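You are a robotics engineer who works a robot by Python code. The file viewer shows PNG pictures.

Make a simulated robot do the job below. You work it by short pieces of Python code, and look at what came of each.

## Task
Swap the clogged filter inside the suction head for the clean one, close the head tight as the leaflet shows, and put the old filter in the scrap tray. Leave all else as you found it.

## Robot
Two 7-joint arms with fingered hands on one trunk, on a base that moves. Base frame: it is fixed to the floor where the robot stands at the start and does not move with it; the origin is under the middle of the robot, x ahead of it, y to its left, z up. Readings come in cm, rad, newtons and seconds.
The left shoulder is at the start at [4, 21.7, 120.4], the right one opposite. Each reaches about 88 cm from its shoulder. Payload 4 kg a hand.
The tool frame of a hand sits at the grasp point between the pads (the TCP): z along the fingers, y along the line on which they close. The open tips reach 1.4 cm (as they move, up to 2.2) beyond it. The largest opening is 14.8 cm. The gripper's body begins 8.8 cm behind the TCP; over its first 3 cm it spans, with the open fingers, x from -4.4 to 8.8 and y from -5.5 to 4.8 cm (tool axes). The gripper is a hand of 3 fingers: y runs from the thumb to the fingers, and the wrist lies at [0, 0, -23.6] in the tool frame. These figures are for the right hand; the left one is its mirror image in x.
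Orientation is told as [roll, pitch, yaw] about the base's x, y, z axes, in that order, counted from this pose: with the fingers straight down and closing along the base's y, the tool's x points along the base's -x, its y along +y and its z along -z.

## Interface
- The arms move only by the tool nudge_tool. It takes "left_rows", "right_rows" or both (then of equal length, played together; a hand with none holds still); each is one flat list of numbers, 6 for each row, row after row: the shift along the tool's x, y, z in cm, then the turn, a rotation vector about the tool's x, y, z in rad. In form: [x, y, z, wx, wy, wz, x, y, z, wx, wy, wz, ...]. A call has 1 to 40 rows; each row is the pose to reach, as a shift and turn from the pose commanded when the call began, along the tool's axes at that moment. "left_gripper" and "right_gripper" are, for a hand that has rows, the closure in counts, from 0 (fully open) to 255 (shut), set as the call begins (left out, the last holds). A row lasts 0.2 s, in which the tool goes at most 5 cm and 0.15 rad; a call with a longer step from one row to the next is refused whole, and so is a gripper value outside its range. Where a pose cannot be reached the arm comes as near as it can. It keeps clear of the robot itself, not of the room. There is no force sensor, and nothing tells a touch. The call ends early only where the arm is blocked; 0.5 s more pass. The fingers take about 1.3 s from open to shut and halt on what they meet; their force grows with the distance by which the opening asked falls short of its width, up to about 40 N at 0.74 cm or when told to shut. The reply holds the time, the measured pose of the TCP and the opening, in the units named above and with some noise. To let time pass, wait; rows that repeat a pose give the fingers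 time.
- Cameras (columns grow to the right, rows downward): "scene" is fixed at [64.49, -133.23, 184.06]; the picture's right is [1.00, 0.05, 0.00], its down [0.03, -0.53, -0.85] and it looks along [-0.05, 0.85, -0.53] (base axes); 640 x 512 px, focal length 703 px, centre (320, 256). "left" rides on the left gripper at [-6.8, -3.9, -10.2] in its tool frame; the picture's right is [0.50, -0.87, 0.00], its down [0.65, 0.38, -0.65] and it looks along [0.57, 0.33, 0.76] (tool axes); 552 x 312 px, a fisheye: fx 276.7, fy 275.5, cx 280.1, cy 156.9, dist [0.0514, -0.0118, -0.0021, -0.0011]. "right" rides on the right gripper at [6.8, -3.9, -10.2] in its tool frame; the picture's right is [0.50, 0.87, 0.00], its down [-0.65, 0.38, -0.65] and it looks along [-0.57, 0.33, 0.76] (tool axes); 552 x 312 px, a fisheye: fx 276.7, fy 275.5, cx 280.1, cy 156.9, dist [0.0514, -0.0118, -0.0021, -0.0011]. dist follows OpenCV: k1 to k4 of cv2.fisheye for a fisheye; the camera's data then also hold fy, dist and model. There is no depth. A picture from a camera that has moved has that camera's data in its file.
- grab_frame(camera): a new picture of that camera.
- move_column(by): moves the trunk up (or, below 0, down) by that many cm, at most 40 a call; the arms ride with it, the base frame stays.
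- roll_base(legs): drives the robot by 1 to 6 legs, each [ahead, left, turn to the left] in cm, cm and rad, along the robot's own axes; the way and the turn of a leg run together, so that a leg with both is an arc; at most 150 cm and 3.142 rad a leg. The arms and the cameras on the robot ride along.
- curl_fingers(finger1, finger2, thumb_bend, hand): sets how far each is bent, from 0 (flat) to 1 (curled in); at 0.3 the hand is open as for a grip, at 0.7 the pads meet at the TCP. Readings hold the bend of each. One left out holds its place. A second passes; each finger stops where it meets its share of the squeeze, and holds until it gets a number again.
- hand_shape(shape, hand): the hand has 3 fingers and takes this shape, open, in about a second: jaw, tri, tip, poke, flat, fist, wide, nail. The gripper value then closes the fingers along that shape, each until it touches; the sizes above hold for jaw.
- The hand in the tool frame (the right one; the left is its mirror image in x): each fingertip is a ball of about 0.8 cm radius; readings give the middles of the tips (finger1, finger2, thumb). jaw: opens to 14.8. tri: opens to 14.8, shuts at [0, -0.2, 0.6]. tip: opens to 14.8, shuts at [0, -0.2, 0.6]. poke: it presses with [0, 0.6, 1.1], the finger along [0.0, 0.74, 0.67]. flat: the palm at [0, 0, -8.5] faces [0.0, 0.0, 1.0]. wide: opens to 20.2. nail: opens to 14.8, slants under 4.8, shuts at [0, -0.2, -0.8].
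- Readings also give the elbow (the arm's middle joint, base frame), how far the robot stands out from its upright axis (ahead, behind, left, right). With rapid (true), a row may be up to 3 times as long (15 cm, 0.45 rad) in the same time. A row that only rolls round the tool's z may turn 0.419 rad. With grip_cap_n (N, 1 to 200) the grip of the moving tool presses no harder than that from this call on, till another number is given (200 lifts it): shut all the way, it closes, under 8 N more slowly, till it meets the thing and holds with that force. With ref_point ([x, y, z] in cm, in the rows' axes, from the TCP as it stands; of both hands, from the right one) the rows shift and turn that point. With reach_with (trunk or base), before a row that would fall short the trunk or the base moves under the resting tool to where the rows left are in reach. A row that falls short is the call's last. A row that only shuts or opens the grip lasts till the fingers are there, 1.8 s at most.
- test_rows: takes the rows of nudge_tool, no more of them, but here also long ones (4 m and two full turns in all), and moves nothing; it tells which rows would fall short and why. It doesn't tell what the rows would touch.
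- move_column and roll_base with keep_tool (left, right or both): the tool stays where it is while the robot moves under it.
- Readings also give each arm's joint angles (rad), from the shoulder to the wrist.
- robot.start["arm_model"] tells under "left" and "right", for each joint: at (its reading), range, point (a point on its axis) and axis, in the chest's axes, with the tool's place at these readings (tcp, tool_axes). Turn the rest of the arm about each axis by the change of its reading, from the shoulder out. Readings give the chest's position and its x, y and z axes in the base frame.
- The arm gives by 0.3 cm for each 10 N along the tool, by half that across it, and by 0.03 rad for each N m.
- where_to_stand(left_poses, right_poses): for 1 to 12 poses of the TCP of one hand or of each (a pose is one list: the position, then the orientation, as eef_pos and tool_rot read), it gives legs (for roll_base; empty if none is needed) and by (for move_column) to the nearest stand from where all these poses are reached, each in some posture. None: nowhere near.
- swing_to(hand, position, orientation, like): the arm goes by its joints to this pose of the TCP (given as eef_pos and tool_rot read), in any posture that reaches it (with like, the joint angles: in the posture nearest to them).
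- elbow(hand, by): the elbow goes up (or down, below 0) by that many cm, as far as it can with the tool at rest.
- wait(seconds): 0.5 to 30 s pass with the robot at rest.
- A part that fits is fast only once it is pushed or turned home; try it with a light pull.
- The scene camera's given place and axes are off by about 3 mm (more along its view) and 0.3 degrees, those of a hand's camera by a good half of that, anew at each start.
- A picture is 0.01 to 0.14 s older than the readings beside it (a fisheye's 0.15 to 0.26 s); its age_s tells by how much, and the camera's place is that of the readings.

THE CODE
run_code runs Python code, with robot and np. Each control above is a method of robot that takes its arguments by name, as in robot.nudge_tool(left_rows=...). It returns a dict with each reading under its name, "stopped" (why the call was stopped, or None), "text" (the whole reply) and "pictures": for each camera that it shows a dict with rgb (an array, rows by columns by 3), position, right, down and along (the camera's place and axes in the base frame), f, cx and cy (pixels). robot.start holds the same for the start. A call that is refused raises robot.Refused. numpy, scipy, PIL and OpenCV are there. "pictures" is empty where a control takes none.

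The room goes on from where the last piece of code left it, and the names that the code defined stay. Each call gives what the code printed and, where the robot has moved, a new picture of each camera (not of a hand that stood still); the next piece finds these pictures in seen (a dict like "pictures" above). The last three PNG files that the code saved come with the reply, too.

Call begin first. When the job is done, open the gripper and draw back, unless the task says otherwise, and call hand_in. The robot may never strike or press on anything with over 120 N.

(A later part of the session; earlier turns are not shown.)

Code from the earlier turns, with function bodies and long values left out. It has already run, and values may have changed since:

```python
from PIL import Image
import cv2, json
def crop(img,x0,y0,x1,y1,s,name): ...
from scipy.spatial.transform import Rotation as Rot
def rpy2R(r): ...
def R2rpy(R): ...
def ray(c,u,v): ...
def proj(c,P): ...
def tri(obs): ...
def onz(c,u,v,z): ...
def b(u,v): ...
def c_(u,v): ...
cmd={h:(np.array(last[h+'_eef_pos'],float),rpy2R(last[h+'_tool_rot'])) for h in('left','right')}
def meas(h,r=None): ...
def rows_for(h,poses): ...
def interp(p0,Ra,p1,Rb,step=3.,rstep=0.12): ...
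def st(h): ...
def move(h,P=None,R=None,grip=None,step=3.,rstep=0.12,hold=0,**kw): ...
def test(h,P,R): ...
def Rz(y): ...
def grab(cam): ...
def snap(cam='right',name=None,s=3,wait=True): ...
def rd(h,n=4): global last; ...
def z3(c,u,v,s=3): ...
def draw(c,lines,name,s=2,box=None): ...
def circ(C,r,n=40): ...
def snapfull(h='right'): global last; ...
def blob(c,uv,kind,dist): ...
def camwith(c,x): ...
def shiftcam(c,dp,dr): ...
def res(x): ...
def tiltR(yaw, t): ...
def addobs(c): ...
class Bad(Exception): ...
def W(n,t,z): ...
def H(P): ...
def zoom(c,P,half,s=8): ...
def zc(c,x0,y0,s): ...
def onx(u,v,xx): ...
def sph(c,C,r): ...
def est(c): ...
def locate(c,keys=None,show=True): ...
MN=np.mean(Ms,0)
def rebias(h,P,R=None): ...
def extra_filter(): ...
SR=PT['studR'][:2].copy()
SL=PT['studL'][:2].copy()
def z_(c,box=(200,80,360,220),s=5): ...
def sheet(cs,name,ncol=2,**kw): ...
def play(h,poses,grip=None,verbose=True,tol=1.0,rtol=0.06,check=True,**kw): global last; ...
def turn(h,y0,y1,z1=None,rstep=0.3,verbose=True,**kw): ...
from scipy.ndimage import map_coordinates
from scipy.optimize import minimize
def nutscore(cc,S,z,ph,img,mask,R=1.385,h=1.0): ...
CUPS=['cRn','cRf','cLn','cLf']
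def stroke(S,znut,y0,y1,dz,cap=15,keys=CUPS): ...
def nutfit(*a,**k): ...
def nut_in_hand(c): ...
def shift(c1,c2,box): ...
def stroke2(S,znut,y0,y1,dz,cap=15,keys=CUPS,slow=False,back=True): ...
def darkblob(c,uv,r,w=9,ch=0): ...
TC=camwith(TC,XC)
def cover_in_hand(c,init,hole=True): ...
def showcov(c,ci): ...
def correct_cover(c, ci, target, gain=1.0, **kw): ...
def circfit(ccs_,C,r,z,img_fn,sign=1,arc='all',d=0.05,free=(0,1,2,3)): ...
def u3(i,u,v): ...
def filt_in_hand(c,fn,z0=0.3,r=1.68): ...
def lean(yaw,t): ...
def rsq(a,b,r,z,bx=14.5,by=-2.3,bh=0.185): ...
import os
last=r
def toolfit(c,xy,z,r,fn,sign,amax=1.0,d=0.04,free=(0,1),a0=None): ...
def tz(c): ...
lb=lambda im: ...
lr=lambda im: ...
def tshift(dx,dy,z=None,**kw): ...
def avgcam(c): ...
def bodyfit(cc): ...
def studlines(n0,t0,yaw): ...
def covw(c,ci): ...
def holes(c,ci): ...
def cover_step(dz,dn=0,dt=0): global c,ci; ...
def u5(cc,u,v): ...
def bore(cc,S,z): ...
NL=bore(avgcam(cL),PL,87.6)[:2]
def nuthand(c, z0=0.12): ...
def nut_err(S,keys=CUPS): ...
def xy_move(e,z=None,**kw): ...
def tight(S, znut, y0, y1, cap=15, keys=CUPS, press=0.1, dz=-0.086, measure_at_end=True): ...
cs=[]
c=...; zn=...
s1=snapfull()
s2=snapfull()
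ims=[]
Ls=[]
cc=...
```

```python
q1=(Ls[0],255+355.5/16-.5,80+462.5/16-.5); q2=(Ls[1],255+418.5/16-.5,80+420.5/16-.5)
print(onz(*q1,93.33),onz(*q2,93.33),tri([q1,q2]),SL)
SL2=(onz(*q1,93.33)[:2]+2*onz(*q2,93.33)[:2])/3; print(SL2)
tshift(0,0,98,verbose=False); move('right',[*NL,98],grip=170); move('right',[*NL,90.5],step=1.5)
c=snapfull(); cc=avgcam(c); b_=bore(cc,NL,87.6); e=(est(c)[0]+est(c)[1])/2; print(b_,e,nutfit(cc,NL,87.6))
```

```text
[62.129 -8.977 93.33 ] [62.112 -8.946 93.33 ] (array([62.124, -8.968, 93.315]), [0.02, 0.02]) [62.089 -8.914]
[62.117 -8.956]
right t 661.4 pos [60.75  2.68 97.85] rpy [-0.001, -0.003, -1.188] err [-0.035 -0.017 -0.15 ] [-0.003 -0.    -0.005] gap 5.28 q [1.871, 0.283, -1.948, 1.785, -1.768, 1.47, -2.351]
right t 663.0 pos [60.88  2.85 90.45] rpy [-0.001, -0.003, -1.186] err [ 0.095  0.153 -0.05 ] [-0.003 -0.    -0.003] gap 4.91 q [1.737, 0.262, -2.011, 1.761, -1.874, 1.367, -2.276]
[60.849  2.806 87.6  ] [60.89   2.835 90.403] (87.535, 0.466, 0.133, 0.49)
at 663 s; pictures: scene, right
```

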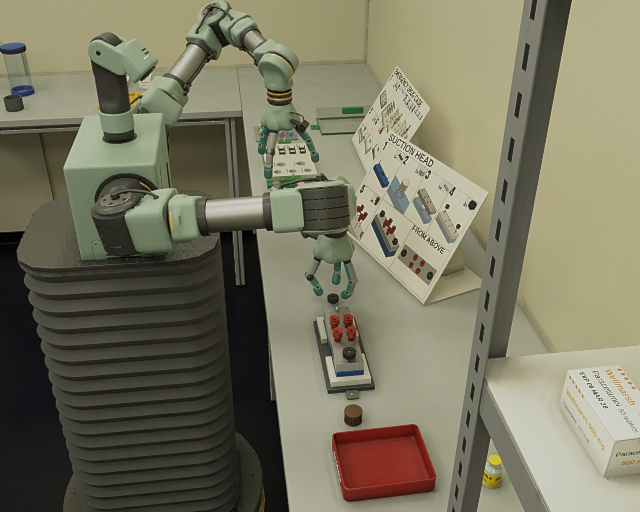

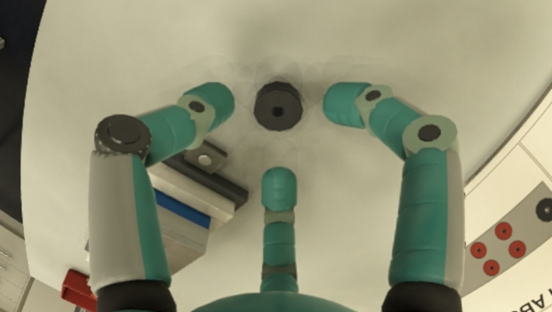

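```python
tshift(0,0,87.75,step=0.6,grip=182,verbose=False)
move('right',grip=255,hold=4,grip_cap_n=10); c=snapfull(); print(c['F'].tolist(),est(c))
tshift(0,0,89.5,step=0.5,verbose=False); cH=snapfull(); xy=nuthand(cH)[0]; print(nuthand(cH))
tshift(0,0,98,step=1.5,verbose=False)
off=(Rz(5.1)@np.array([*xy,0]))[:2]
move('right',[*(SL-off),98]); move('right',[*(SL-off),95.5],step=0.6)
for i in range(4):
    c,e,Pt=nut_err(SL2)
    if np.linalg.norm(e)<0.05: break
    xy_move(e*0.8)
cc=locate(c,CUPS)[2]; cc['rgb']=(255*(c['rgb']/255.)**0.7).astype(np.uint8)
draw(cc,[(circ([*SL2,91.74],0.3),(255,255,0)),([[*SL2,91.74],[*SL2,95.5]],(255,0,0))],'a.png',10,(235,85,325,175))
```

```text
right t 667.0 pos [60.83  2.71 87.63] rpy [-0.001, -0.003, -1.186] err [ 0.045  0.013 -0.12 ] [-0.003 -0.    -0.003] gap 2.31 q [1.684, 0.251, -2.035, 1.742, -1.911, 1.33, -2.253]
[[1.78, 0.92, 0.48], [-1.71, 0.97, 0.66], [0.0, -1.63, 0.51]] (array([60.83,  2.71, 87.63]), array([60.769,  2.809, 87.547]))
(array([-0.155,  0.273]), np.float64(0.4296017717991807), np.float64(0.5573465835695531))
right t 672.2 pos [61.7  -8.93 98.04] rpy [-0.001, -0.001, -1.186] err [-0.078 -0.056  0.04 ] [-0.001  0.001 -0.003] gap 2.39 q [1.936, 0.583, -2.037, 1.976, -1.805, 1.45, -2.464]
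right t 673.5 pos [61.94 -8.86 95.48] rpy [0.001, -0.003, -1.186] err [ 0.162  0.014 -0.02 ] [-0.002 -0.002 -0.003] gap 2.42 q [1.885, 0.576, -2.054, 1.969, -1.845, 1.414, -2.435]
TCP [61.89  -8.992 95.534] read [61.909 -8.812 95.492] nut in hand [0.187 0.135] bottom z 93.78 err [ 0.166 -0.181] lag z 0.03
TCP [62.01  -9.109 95.527] read [62.024 -8.997 95.537] nut in hand [-0.142  0.298] bottom z 93.78 err [-0.228  0.179] lag z 0.03
TCP [61.825 -9.022 95.591] read [61.884 -8.807 95.547] nut in hand [-0.142  0.298] bottom z 93.84 err [-0.044  0.09 ] lag z 0.09
TCP [61.75  -8.985 95.538] read [61.779 -8.712 95.462] nut in hand [-0.153  0.288] bottom z 93.79 err [0.036 0.07 ] lag z 0.04
vis ['cRf', 'cLn', 'cLf'] TCP [61.75  -8.985 95.538] read [61.78 -8.73 95.47] cmd [61.693 -8.803 95.5  ] rpy [ 0.002 -0.005 -1.186] res 0.4837048345649748
at 677 s; pictures: scene, right, a.png
```

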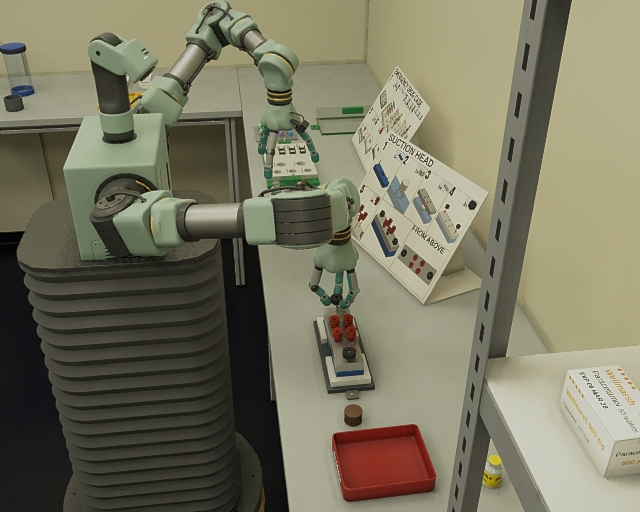

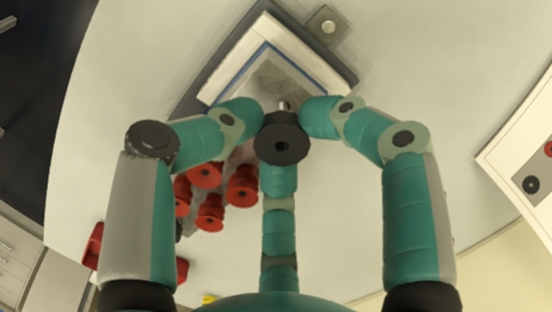

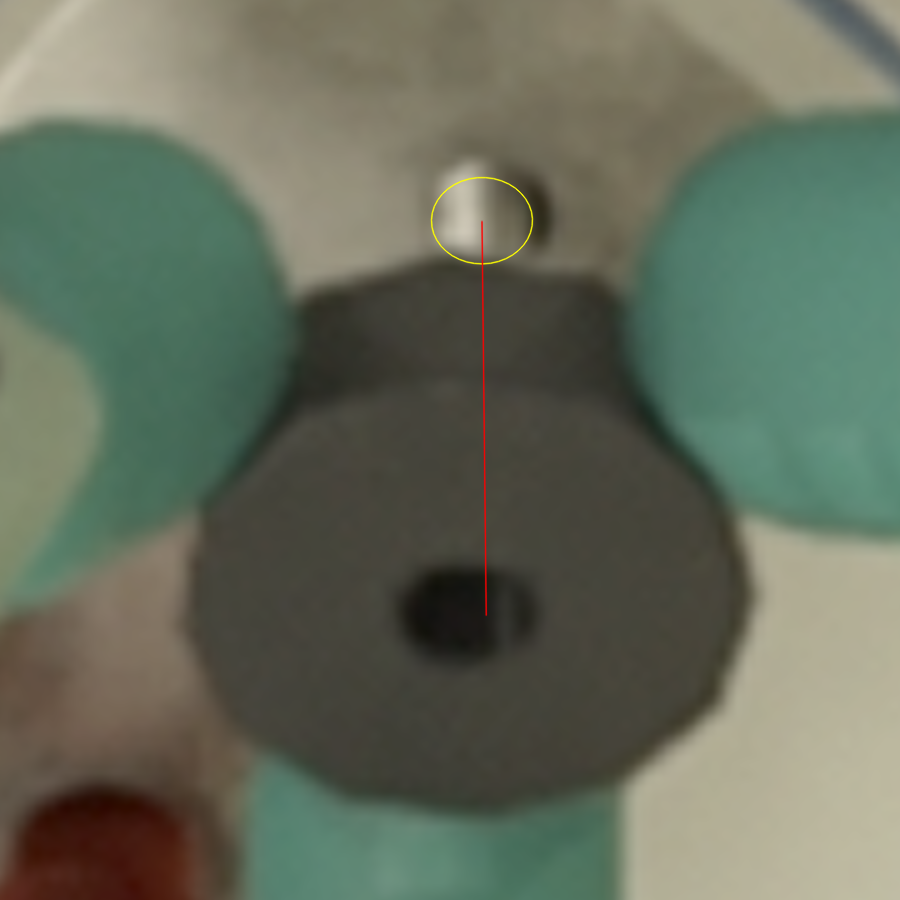

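```python
def nutpose(c,x0=None,R=1.385,h=1.0,name=None):
    rgb=c['rgb'].astype(float); img=np.log(cv2.GaussianBlur(rgb.mean(2),(0,0),0.6)+5)
    gr=cv2.GaussianBlur(np.log((rgb[...,1]+5)/(rgb[...,0]+5)),(0,0),0.6)
    mask=cv2.dilate((gr>0.2).astype(np.uint8),np.ones((3,3),np.uint8)).astype(float)
    f=lambda u,im:map_coordinates(im,[u[:,1],u[:,0]],order=1,mode='nearest')
    def model(x):
        Rn=Rot.from_rotvec([x[3],x[4],0]).as_matrix(); a=x[5]+np.arange(13)*np.pi/6; V=np.c_[R*np.cos(a),R*np.sin(a),0*a]
        tt=np.linspace(0.1,0.9,5)[None,:,None]; Q=(V[:-1,None]*(1-tt)+V[1:,None]*tt).reshape(-1,3)
        nn=np.repeat(np.c_[np.cos(a[:-1]+np.pi/12),np.sin(a[:-1]+np.pi/12),np.zeros(12)],5,0)@Rn.T; Q=Q@Rn.T+x[:3]
        front=((TC['position']-Q)*nn).sum(1)>0
        b=np.linspace(0,2*np.pi,24,endpoint=False); bn=np.c_[np.cos(b),np.sin(b),0*b]@Rn.T
        return Q,nn,front,Rn[:,2],bn
    def score(x):
        Q,nn,front,ax,bn=model(x); Sq=Q+np.where(front,h,0)[:,None]*ax; d=0.04
        o=proj(TC,Sq+nn*d); i=proj(TC,Sq-nn*d); w=(1-f(o,mask))*(1-f(i,mask))
        s=(w*np.clip(f(o,img)-f(i,img),-1,1)).sum()+((1-w)*np.clip(f(o,gr)-f(i,gr),-1,1)*(~front)).sum()
        s+=0.6*(f(proj(TC,x[:3]+bn*0.38),img)-f(proj(TC,x[:3]+bn*0.30),img)).sum()
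        return -s
    xy,ph,_=nuthand(c); best=None
    for dz in (-0.15,0,0.15):
      for ph_ in (-ph,-ph+0.26):
        xs=np.array([xy[0],xy[1],0.1+dz,0,0,ph_]) if x0 is None else np.array([*x0,0.1+dz,0,0,ph_])
        r=minimize(score,xs,method='Nelder-Mead',options=dict(initial_simplex=xs+np.r_[np.zeros((1,6)),np.eye(6)*0.05],xatol=1e-3,fatol=1e-4,maxiter=1500))
        if best is None or r.fun<best.fun: best=r
    x=best.x; Q,nn,front,ax,bn=model(x)
    if name:
        cc=dict(TC); cc['rgb']=(255*(c['rgb']/255.)**0.6).astype(np.uint8)
        draw(cc,[(Q,(255,0,0)),(Q+h*ax,(0,255,0)),(x[:3]+bn*0.34,(255,255,0))],name,10,(235,90,325,180))
    return x,x[:3]+1.65*ax,round(-best.fun,2)
print(nutpose(c,(-0.1,0.27),name='a.png')); print(nutpose(cH,(-0.1,0.27)))
```

```text
(array([-0.03 ,  0.195, -0.137,  0.031,  0.071, -0.109]), array([0.086, 0.144, 1.508]), np.float64(24.09))
(array([-0.038,  0.196, -0.133,  0.032,  0.086, -0.104]), array([0.103, 0.143, 1.511]), np.float64(22.68))
at 677 s; pictures: a.png
```

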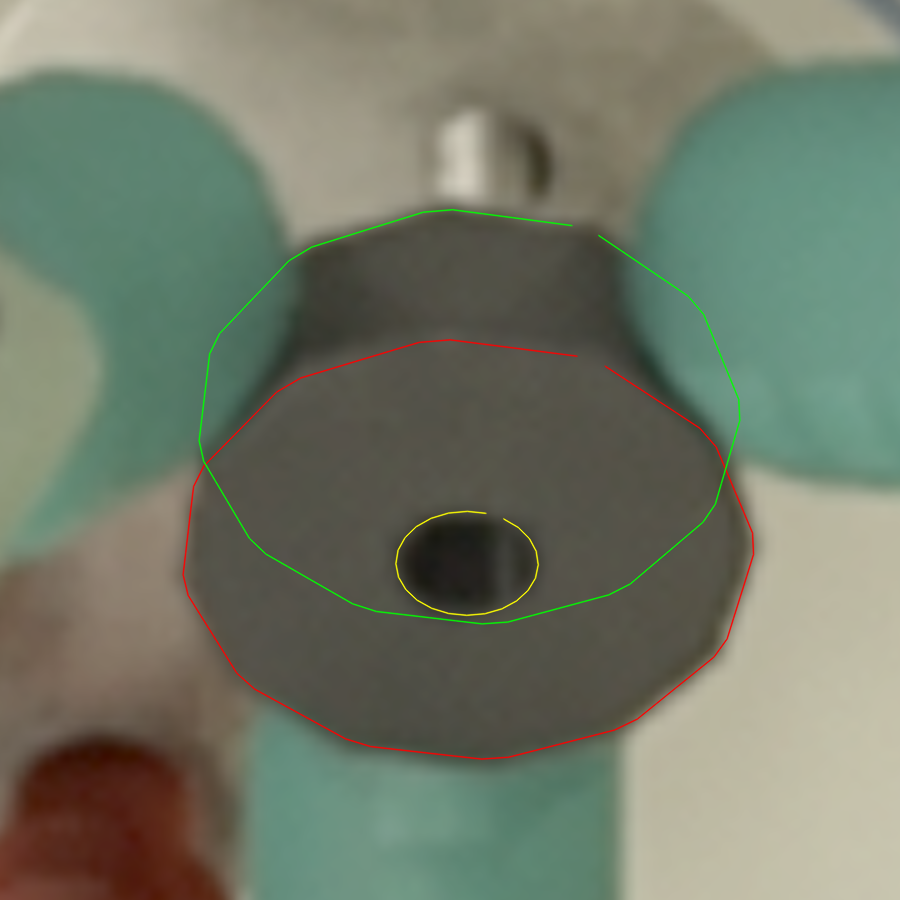

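```python
Rt_=Rot.from_rotvec([0.027,0.063,0]).as_matrix()
NBOT=np.array([0.06,0.16,1.54])
def nut_err2(S):
    c=snapfull(); Pt,Rt,cc=locate(c,CUPS,show=False)
    Pn=Pt+Rt@NBOT; e=S-Pn[:2]
    print('TCP',Pt,'bottom z',round(Pn[2],2),'err',e,'lag z',round(Pt[2]-cmd['right'][0][2],2),'nut shift',shift(cref,c,(262,120,300,168))); return c,e,Pt
cref=c
move('right',cmd['right'][0]+[0.2,-0.08,-0.15],Rz(5.1)@Rt_.T,rstep=0.03)
for i in range(4):
    c,e,Pt=nut_err2(SL2)
    if np.linalg.norm(e)<0.05: break
    xy_move(e*0.8)
cs=[c]
for z in (94.9,94.55,94.2,93.9,93.65):
    xy_move(e*0.5 if z>94.7 else [0,0],z,step=0.15); c,e,Pt=nut_err2(SL2); cs.append(c)
    if Pt[2]>z+0.27: break
sheet(cs,'a.png',3,box=(225,80,335,190),s=5)
```

```text
right t 678.3 pos [61.9  -8.84 95.42] rpy [0.025, -0.064, -1.181] err [-0.022 -0.013  0.07 ] [-0.002  0.001  0.003] gap 2.34 q [1.901, 0.541, -2.077, 1.993, -1.901, 1.429, -2.379]
TCP [61.926 -9.006 95.397] bottom z 93.86 err [-0.01   0.011] lag z 0.05 nut shift [ 0.11 -0.25]
TCP [62.05  -9.032 94.927] bottom z 93.39 err [-0.135  0.036] lag z 0.03 nut shift [ 0.34 -0.15]
TCP [61.944 -8.922 94.913] bottom z 93.38 err [-0.036 -0.074] lag z 0.36 nut shift [0.44 0.8 ]
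at 682 s; pictures: scene, right, a.png
```

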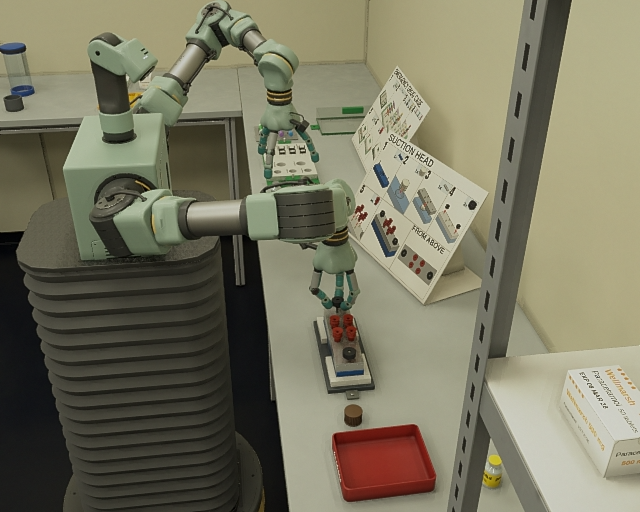

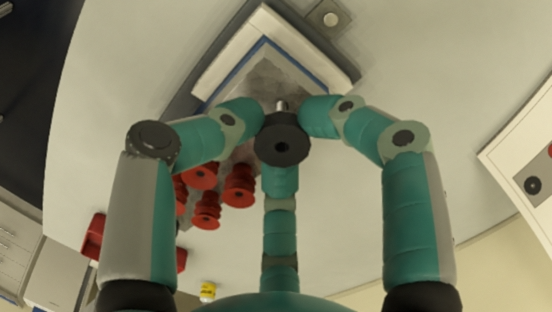

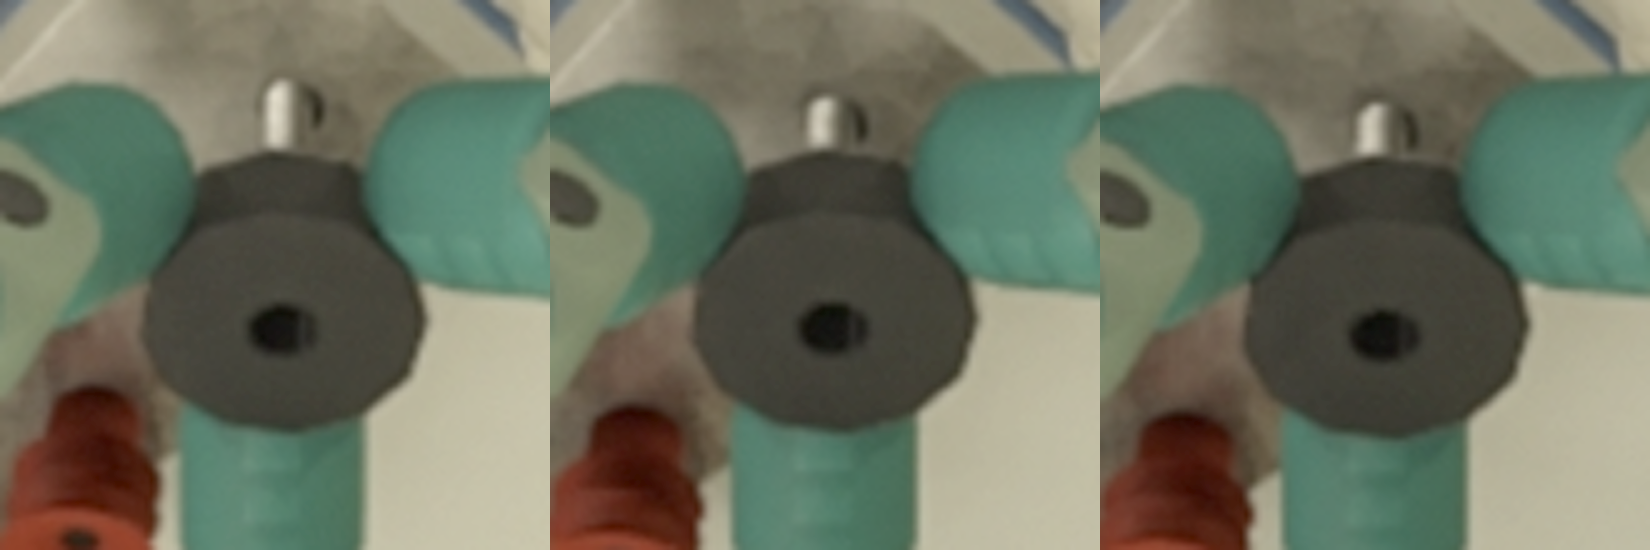

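```python
xy_move([0,0],95.4,step=0.3); xy_move([0,0],95.05,step=0.15)
c=snapfull(); x_,bot,_=nutpose(c,(-0.1,0.27)); print(x_,bot)
for i in range(5):
    c,e,Pt=nut_err2(SL2)
    if np.linalg.norm(e)<0.045: break
    xy_move(e*0.7)
cs=[c]
for z in (94.85,94.65):
    xy_move(e*0.5 if z>94.7 else [0,0],z,step=0.1); c,e,Pt=nut_err2(SL2); cs.append(c)
sheet(cs,'a.png',3,box=(225,80,335,190),s=5)
```

```text
[ 0.01   0.185 -0.149  0.041  0.047 -0.436] [0.088 0.118 1.498]
TCP [61.934 -9.047 95.049] bottom z 93.51 err [-0.019  0.052] lag z -0.0 nut shift [ 0.37 -0.27]
TCP [61.923 -8.963 95.053] bottom z 93.52 err [-0.007 -0.032] lag z 0.0 nut shift [ 0.41 -0.16]
TCP [61.972 -9.012 94.906] bottom z 93.37 err [-0.058  0.014] lag z 0.06 nut shift [ 0.42 -0.1 ]
TCP [61.902 -8.926 94.887] bottom z 93.35 err [ 0.012 -0.072] lag z 0.24 nut shift [0.71 0.76]
at 688 s; pictures: scene, a.png
```

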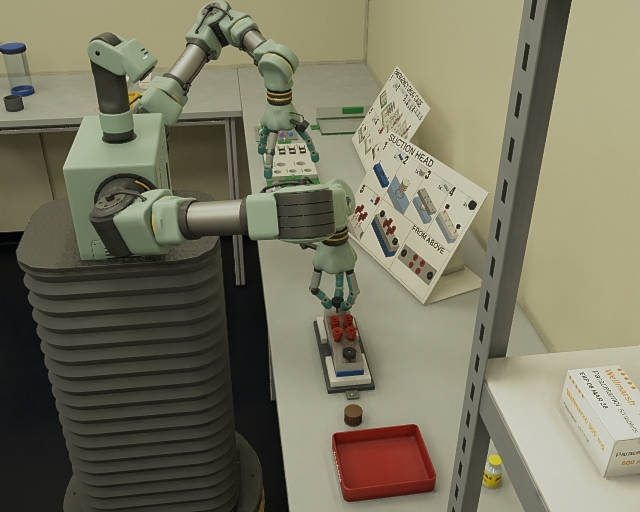

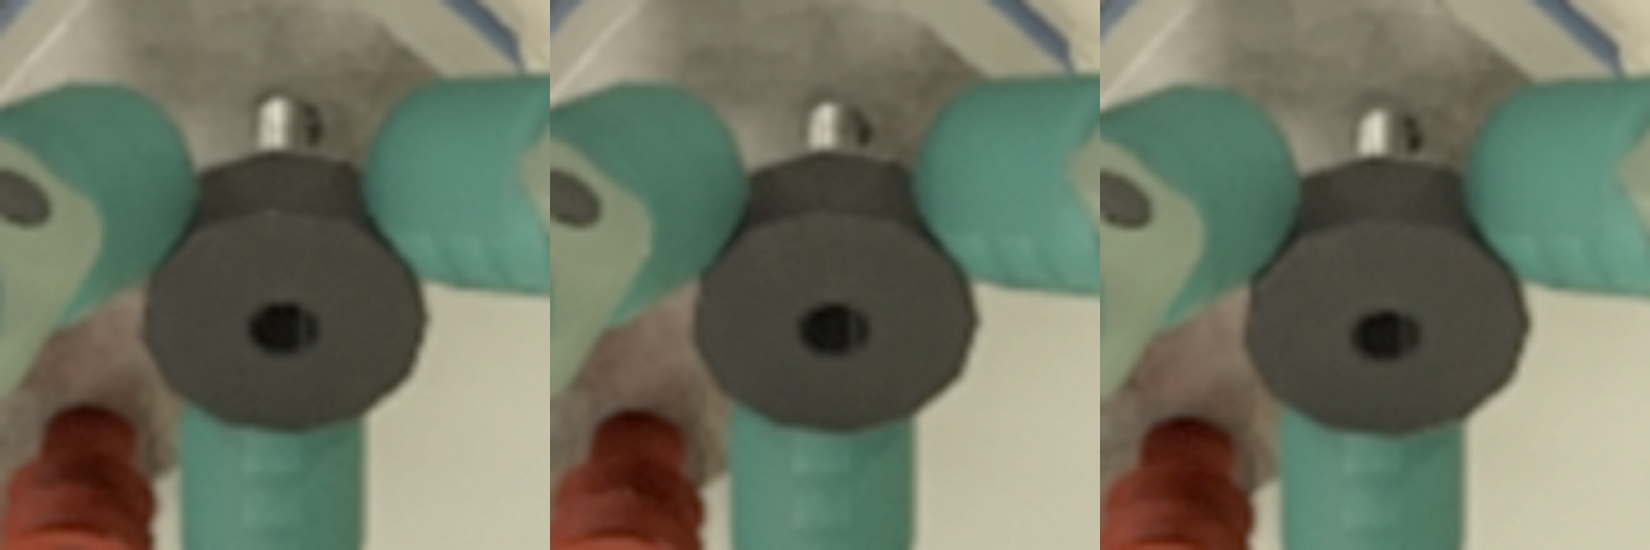

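```python
xy_move([0,0],95.3,step=0.2); c,e,Pt=nut_err2(SL2)
sc=grab('scene'); im=np.mean([grab('scene')['rgb'].astype(float) for i in range(6)],0)
Image.fromarray((255*(im[282:322,318:358]/255)**0.7).astype(np.uint8)).resize((1000,1000),Image.BICUBIC).save('a.png')
print(last['left_joint angles'],last['left_eef_pos'])
```

```text
TCP [61.929 -8.892 95.309] bottom z 93.77 err [-0.014 -0.1  ] lag z 0.01 nut shift [0.76 0.13]
[2.396, 0.817, -2.086, 2.189, -1.559, 1.655, -1.372] [46.85, 26.13, 111.97]
at 689 s; pictures: scene, right, a.png
```

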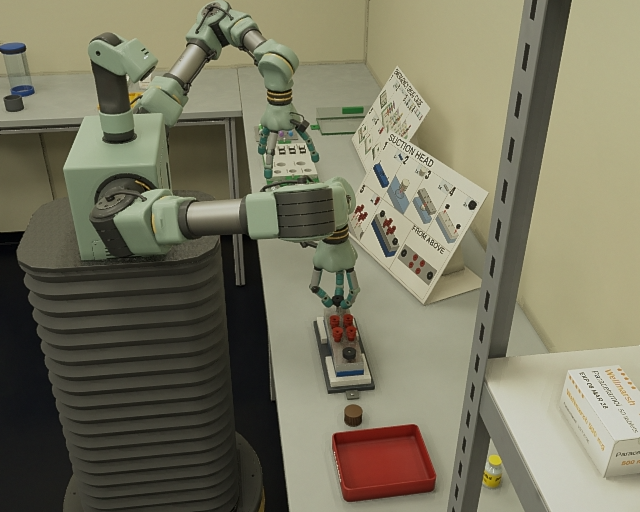

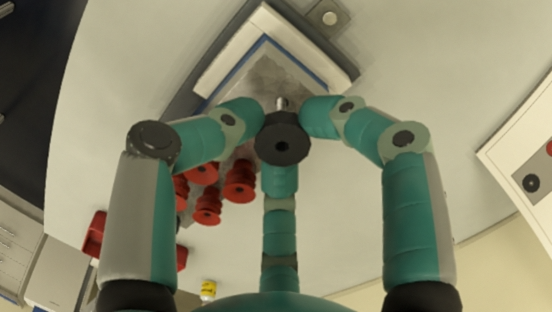

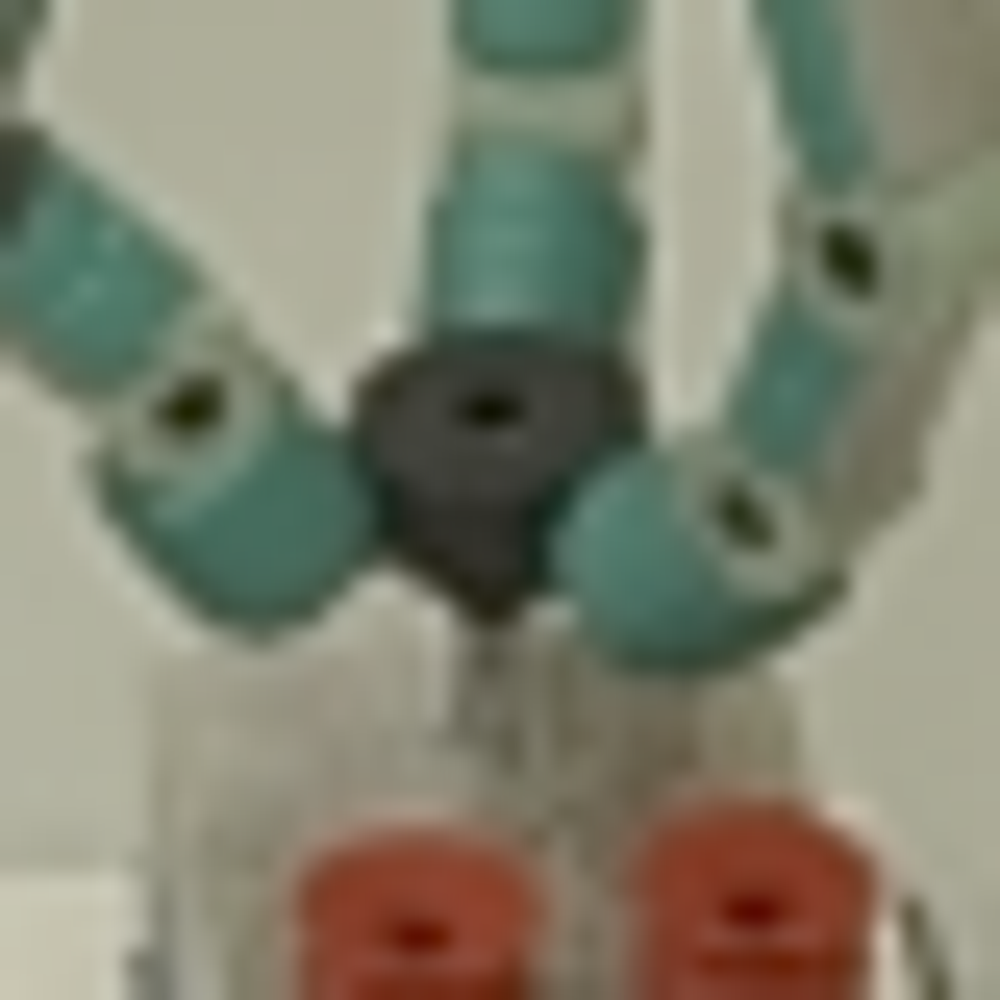

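```python
cd=np.array([-0.79,0.61]); sd=np.array([0.61,0.79]); done=False
for a_,b_ in ((0.12,0),(-0.12,0),(0.22,0),(0,-0.12),(0,0.12)):
    tgt=SL2+a_*cd+b_*sd; print('try',a_,b_)
    xy_move([0,0],95.25,step=0.3); xy_move([0,0],95.03,step=0.15)
    for i in range(4):
        c,e,Pt=nut_err2(tgt)
        if np.linalg.norm(e)<0.05: break
        xy_move(e*0.7)
    xy_move(e*0.5,94.65,step=0.1); c,e,Pt=nut_err2(tgt)
    if Pt[2]<94.78: done=True; break
print(done)
sheet([c],'a.png',1,box=(225,80,335,190),s=7)
```

```text
try 0.12 0
TCP [61.874 -8.96  95.044] bottom z 93.51 err [-0.055  0.036] lag z 0.01 nut shift [1.34 0.24]
TCP [61.894 -8.968 95.046] bottom z 93.51 err [-0.075  0.045] lag z 0.02 nut shift [1.5  0.29]
TCP [61.902 -8.916 95.021] bottom z 93.49 err [-0.083 -0.008] lag z -0.01 nut shift [1.37 0.35]
TCP [61.787 -8.943 95.1  ] bottom z 93.56 err [0.032 0.02 ] lag z 0.07 nut shift [1.41 0.36]
TCP [61.808 -8.891 94.673] bottom z 93.14 err [ 0.009 -0.031] lag z 0.02 nut shift [1.58 0.34]
True
at 695 s; pictures: scene, right, a.png
```

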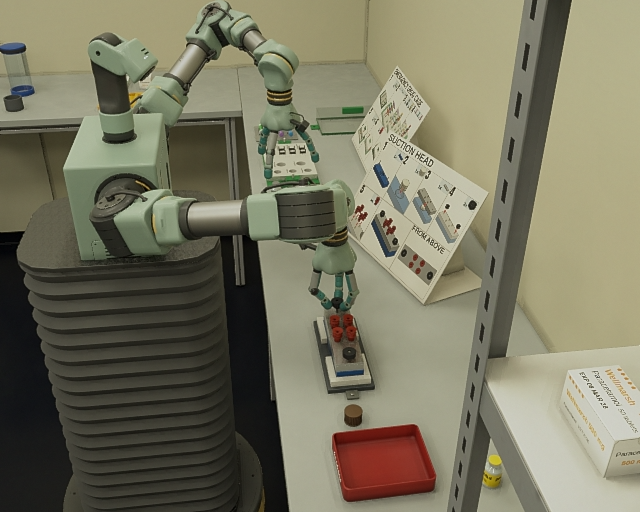

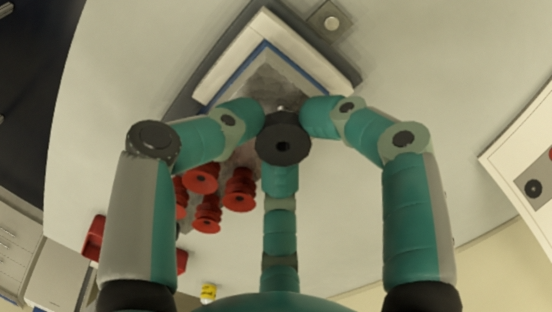

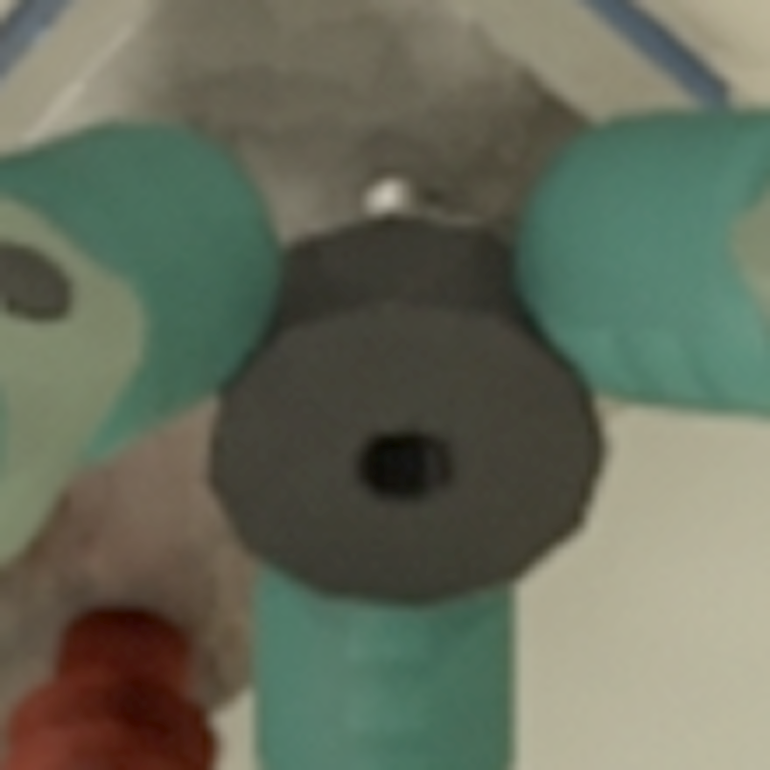

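```python
for z in (94.3,94.0,93.75):
    xy_move([0,0],z,step=0.12); c,e,Pt=nut_err2(tgt)
    if Pt[2]>z+0.27: break
if Pt[2]<94.3:
    move('right',grip=186,hold=2)
    move('right',[*SL,94.0],Rz(5.1),rstep=0.03)
    c=snapfull(); Pt,Rt,cc=locate(c,CUPS); print(nutfit(cc,SL2,93.8))
sheet([c],'a.png',1,box=(225,80,335,190),s=7)
```

```text
TCP [61.833 -8.887 94.34 ] bottom z 92.8 err [-0.013 -0.034] lag z 0.04 nut shift [1.43 0.4 ]
TCP [61.836 -8.902 94.022] bottom z 92.49 err [-0.017 -0.021] lag z 0.02 nut shift [0.99 0.53]
TCP [61.755 -8.835 93.839] bottom z 92.3 err [ 0.068 -0.089] lag z 0.09 nut shift [-0.01  1.08]
right t 700.9 pos [61.68 -8.81 93.6 ] rpy [0.027, -0.067, -1.181] err [-0.088 -0.069 -0.15 ] [-0.004 -0.001  0.003] gap 3.93 q [1.868, 0.532, -2.087, 1.993, -1.934, 1.408, -2.349]
right t 701.9 pos [62.12 -8.97 94.05] rpy [-0.001, -0.002, -1.185] err [ 0.031 -0.056  0.05 ] [-0.002  0.    -0.002] gap 3.93 q [1.854, 0.576, -2.063, 1.957, -1.864, 1.389, -2.433]
vis ['cRf', 'cLn', 'cLf'] TCP [62.071 -9.081 94.084] read [62.09 -8.98 94.08] cmd [62.089 -8.914 94.   ] rpy [-0.002 -0.    -1.183] res 0.5018815789313464
(93.811, 0.482, 0.003, 0.4)
at 702 s; pictures: scene, right, a.png
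```

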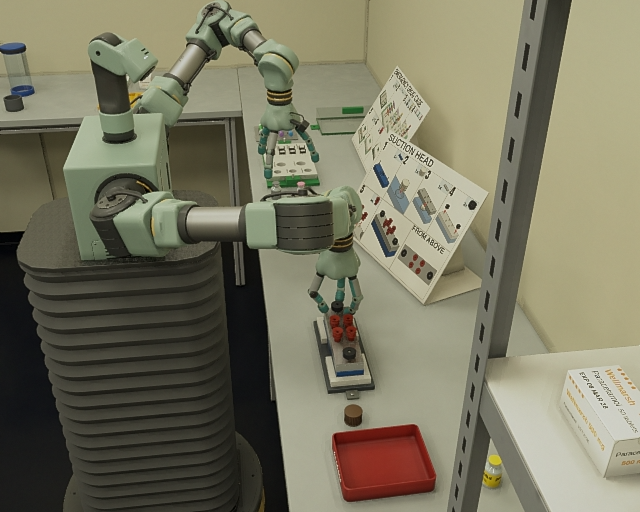

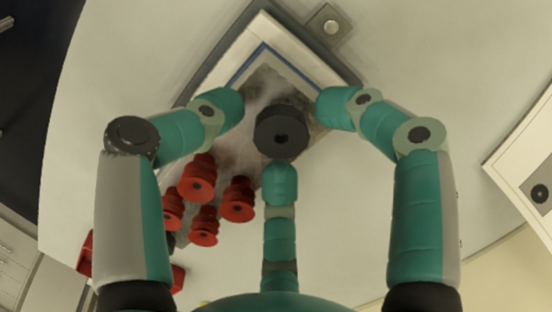

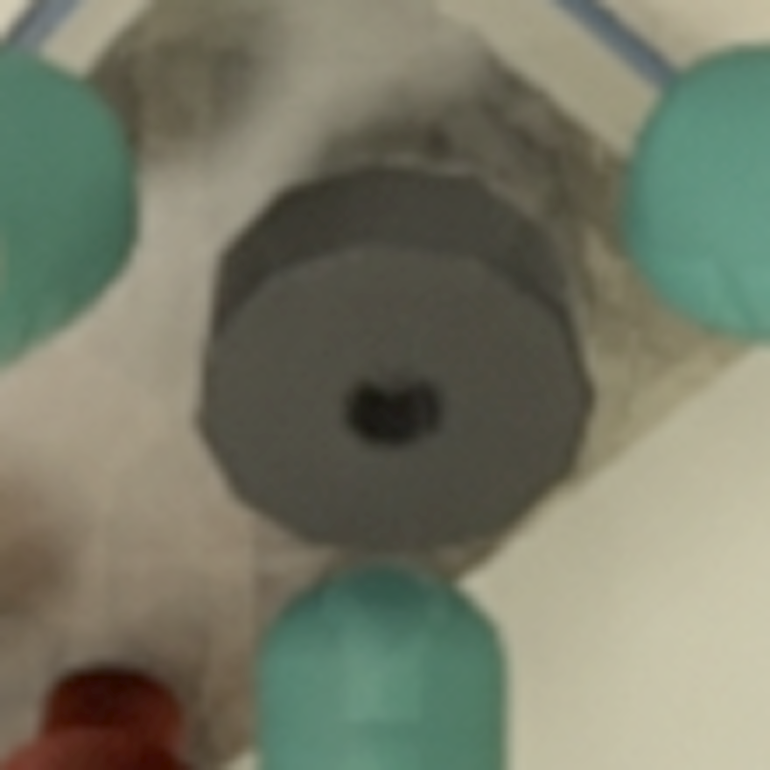

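```python
def tightL(znut,cap=15,press=0.1,dz=-0.086,y0=5.1,y1=-0.3):
    move('right',[*SL,znut+0.17],verbose=False,step=0.8)
    move('right',grip=255,hold=2,grip_cap_n=cap,verbose=False); g0=last['right_finger_gap']
    move('right',[*SL,znut+0.17-press],verbose=False)
    turn('right',y0,y1,z1=znut+0.17-press+dz,rstep=0.22,verbose=False)
    move('right',grip=186,hold=2,verbose=False)
    move('right',[*SL,znut+0.17+dz],verbose=False)
    turn('right',y1,y0,rstep=0.35,verbose=False)
    c=snapfull(); Pt,Rt,cc=locate(c,CUPS,show=False); f=nutfit(cc,SL2,znut+dz); print('gap',g0,'nut',f,'TCP',Pt)
    return c,f
zn=93.8; cs=[]
for i in range(4):
    c,f=tightL(zn); cs.append(c); zn=0.5*(zn-0.086)+0.5*f[0]
sheet(cs,'a.png',2,box=(225,90,335,200),s=5)
```

```text
gap 2.23 nut (93.515, 0.282, 0.011, 0.38) TCP [61.989 -8.927 93.777]
gap 2.15 nut (93.438, 0.15, 0.027, 0.38) TCP [61.969 -8.903 93.702]
gap 2.14 nut (93.347, 0.043, -0.0, 0.4) TCP [62.049 -8.873 93.562]
gap 2.44 nut (93.257, 0.418, -0.01, 0.39) TCP [61.966 -8.82  93.411]
at 765 s; pictures: scene, right, a.png
```

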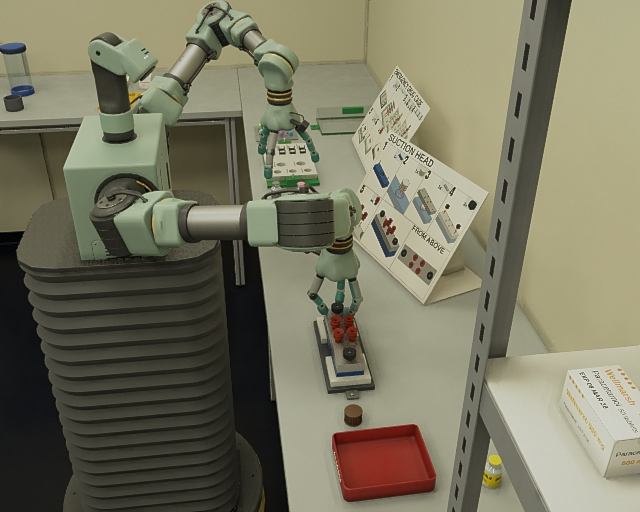

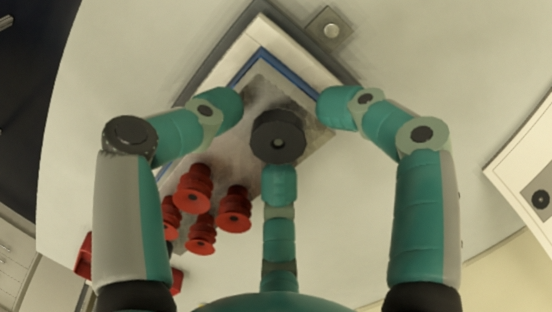

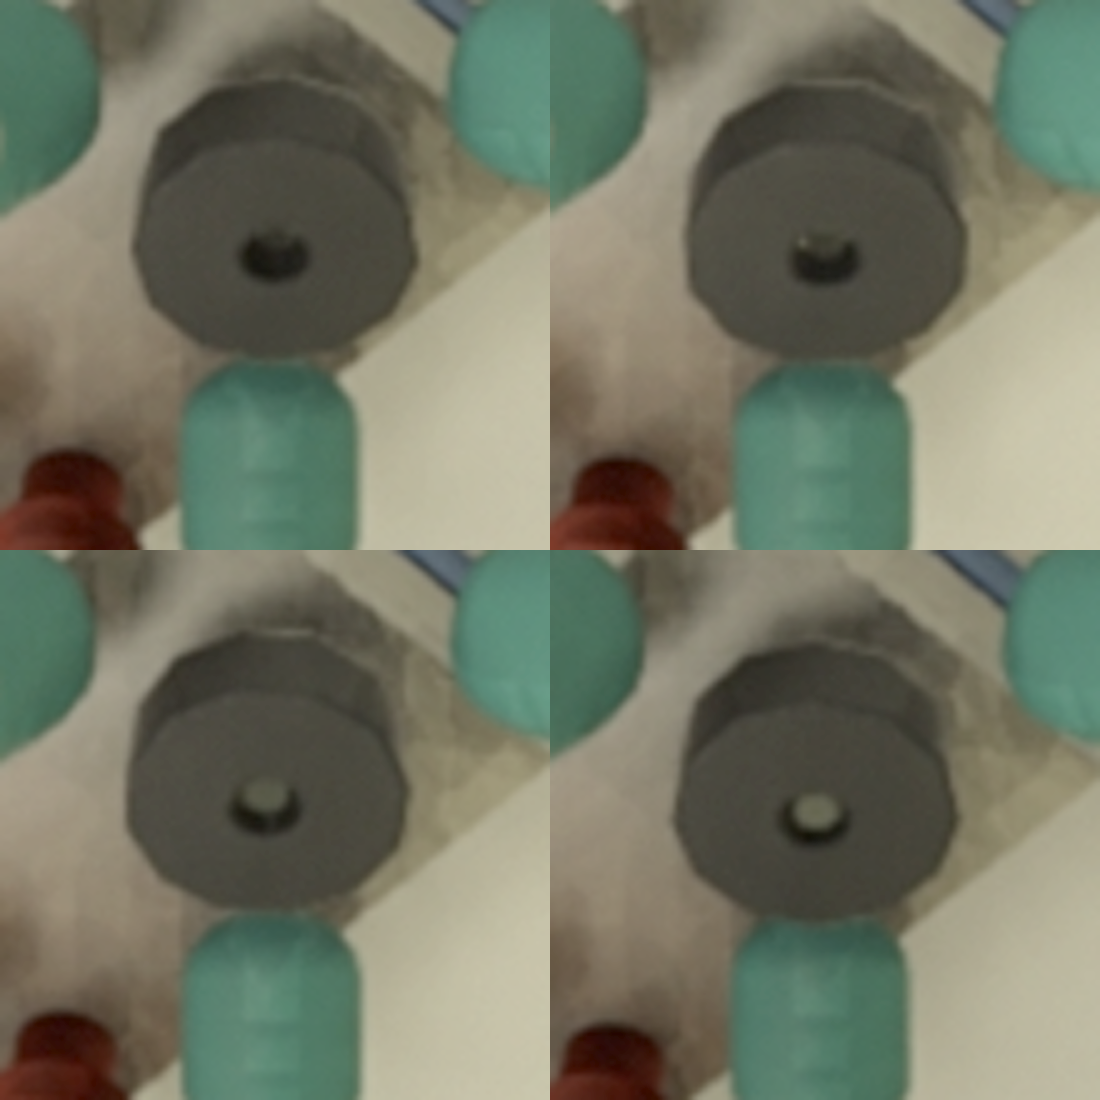

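```python
def phase_in_hand(c):
    x,bot,s_=nutpose_q(c); return x
def nutph(c):
    rgb=c['rgb'].astype(float); img=np.log(cv2.GaussianBlur(rgb.mean(2),(0,0),0.5)+5)
    mask=cv2.dilate(((rgb[...,1]>rgb[...,0]*1.35)&(rgb[...,1]>35)).astype(np.uint8),np.ones((3,3),np.uint8)).astype(float)
    F=np.diag([1,-1,-1.]); d=dict(TC); d['position']=F@TC['position']
    for k in('right','down','along'): d[k]=F@TC[k]
    b_=darkblob(dict(rgb=c['rgb']),(280,140),6,w=8); best=None
    for ph in np.arange(0,np.pi/6,np.pi/24):
      for x0 in ([0.1,-0.05],[-0.1,-0.15]):
        r=minimize(lambda x:-nutscore(d,x[:2],-0.12,x[2],img,mask),[*x0,ph],method='Nelder-Mead',options=dict(initial_simplex=np.array([*x0,ph])+np.r_[np.zeros((1,3)),np.eye(3)*0.05],xatol=2e-3,fatol=1e-4))
        if best is None or r.fun<best.fun: best=r
    return round(best.x[2]%(np.pi/6),3),round(-best.fun,2)
def yawlag(c):
    M=np.array([c['right'],c['down'],c['along']]).T; U,_,Vt=np.linalg.svd(M@MN.T+c['tcp'][1]); Rt=U@Vt
    return round(Rot.from_matrix(Rt@c['cmd'][1].T).as_rotvec()[2],4)
move('right',[*SL,93.55]); move('right',grip=255,hold=3,grip_cap_n=20)
y=5.1; cs=[snapfull()]; print(y,nutph(cs[0]),yawlag(cs[0]))
for y1 in (4.0,3.2,2.8,2.4,2.0,1.6,1.2,0.8):
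    turn('right',y,y1,rstep=0.15,verbose=False); y=y1; c=snapfull(); cs.append(c); print(y,nutph(c),yawlag(c),c['F'].tolist())
sheet(cs,'a.png',3,box=(230,95,330,185),s=5)
```

```text
right t 765.1 pos [61.97 -8.77 93.54] rpy [0.0, -0.003, -1.182] err [-0.119  0.144 -0.01 ] [-0.003 -0.001  0.001] gap 4.15 q [1.859, 0.564, -2.093, 1.955, -1.857, 1.358, -2.419]
right t 766.7 pos [62.19 -8.95 93.55] rpy [0.0, -0.003, -1.182] err [ 0.101 -0.036  0.   ] [-0.003 -0.001  0.001] gap 2.4 q [1.862, 0.564, -2.091, 1.955, -1.855, 1.36, -2.421]
5.1 (np.float64(0.081), np.float64(0.38)) 0.0034
4.0 (np.float64(0.451), np.float64(0.38)) -0.0001 [[1.54, 0.95, 0.45], [-1.57, 0.99, 0.59], [0.01, -1.78, 0.55]]
3.2 (np.float64(0.082), np.float64(0.54)) 0.0008 [[1.54, 0.95, 0.45], [-1.68, 0.93, 0.64], [-0.03, -1.93, 0.47]]
2.8 (np.float64(0.082), np.float64(0.55)) 0.0017 [[1.61, 0.94, 0.47], [-1.68, 0.93, 0.64], [-0.03, -1.93, 0.47]]
2.4 (np.float64(0.518), np.float64(0.52)) -0.0024 [[1.61, 0.94, 0.47], [-1.61, 0.79, 0.6], [-0.03, -1.93, 0.47]]
2.0 (np.float64(0.523), np.float64(0.52)) 0.0006 [[1.61, 0.94, 0.47], [-1.61, 0.79, 0.6], [-0.03, -1.93, 0.47]]
1.6 (np.float64(0.52), np.float64(0.57)) 0.0009 [[1.55, 0.93, 0.56], [-1.61, 0.79, 0.6], [0.04, -1.81, 0.53]]
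1.2 (np.float64(0.091), np.float64(0.61)) 0.0021 [[1.63, 0.8, 0.49], [-1.63, 0.89, 0.58], [0.04, -1.81, 0.53]]
0.8 (np.float64(0.139), np.float64(0.51)) -0.0011 [[1.63, 0.8, 0.49], [-1.57, 0.88, 0.48], [0.04, -1.81, 0.53]]
at 782 s; pictures: scene, right, a.png
```

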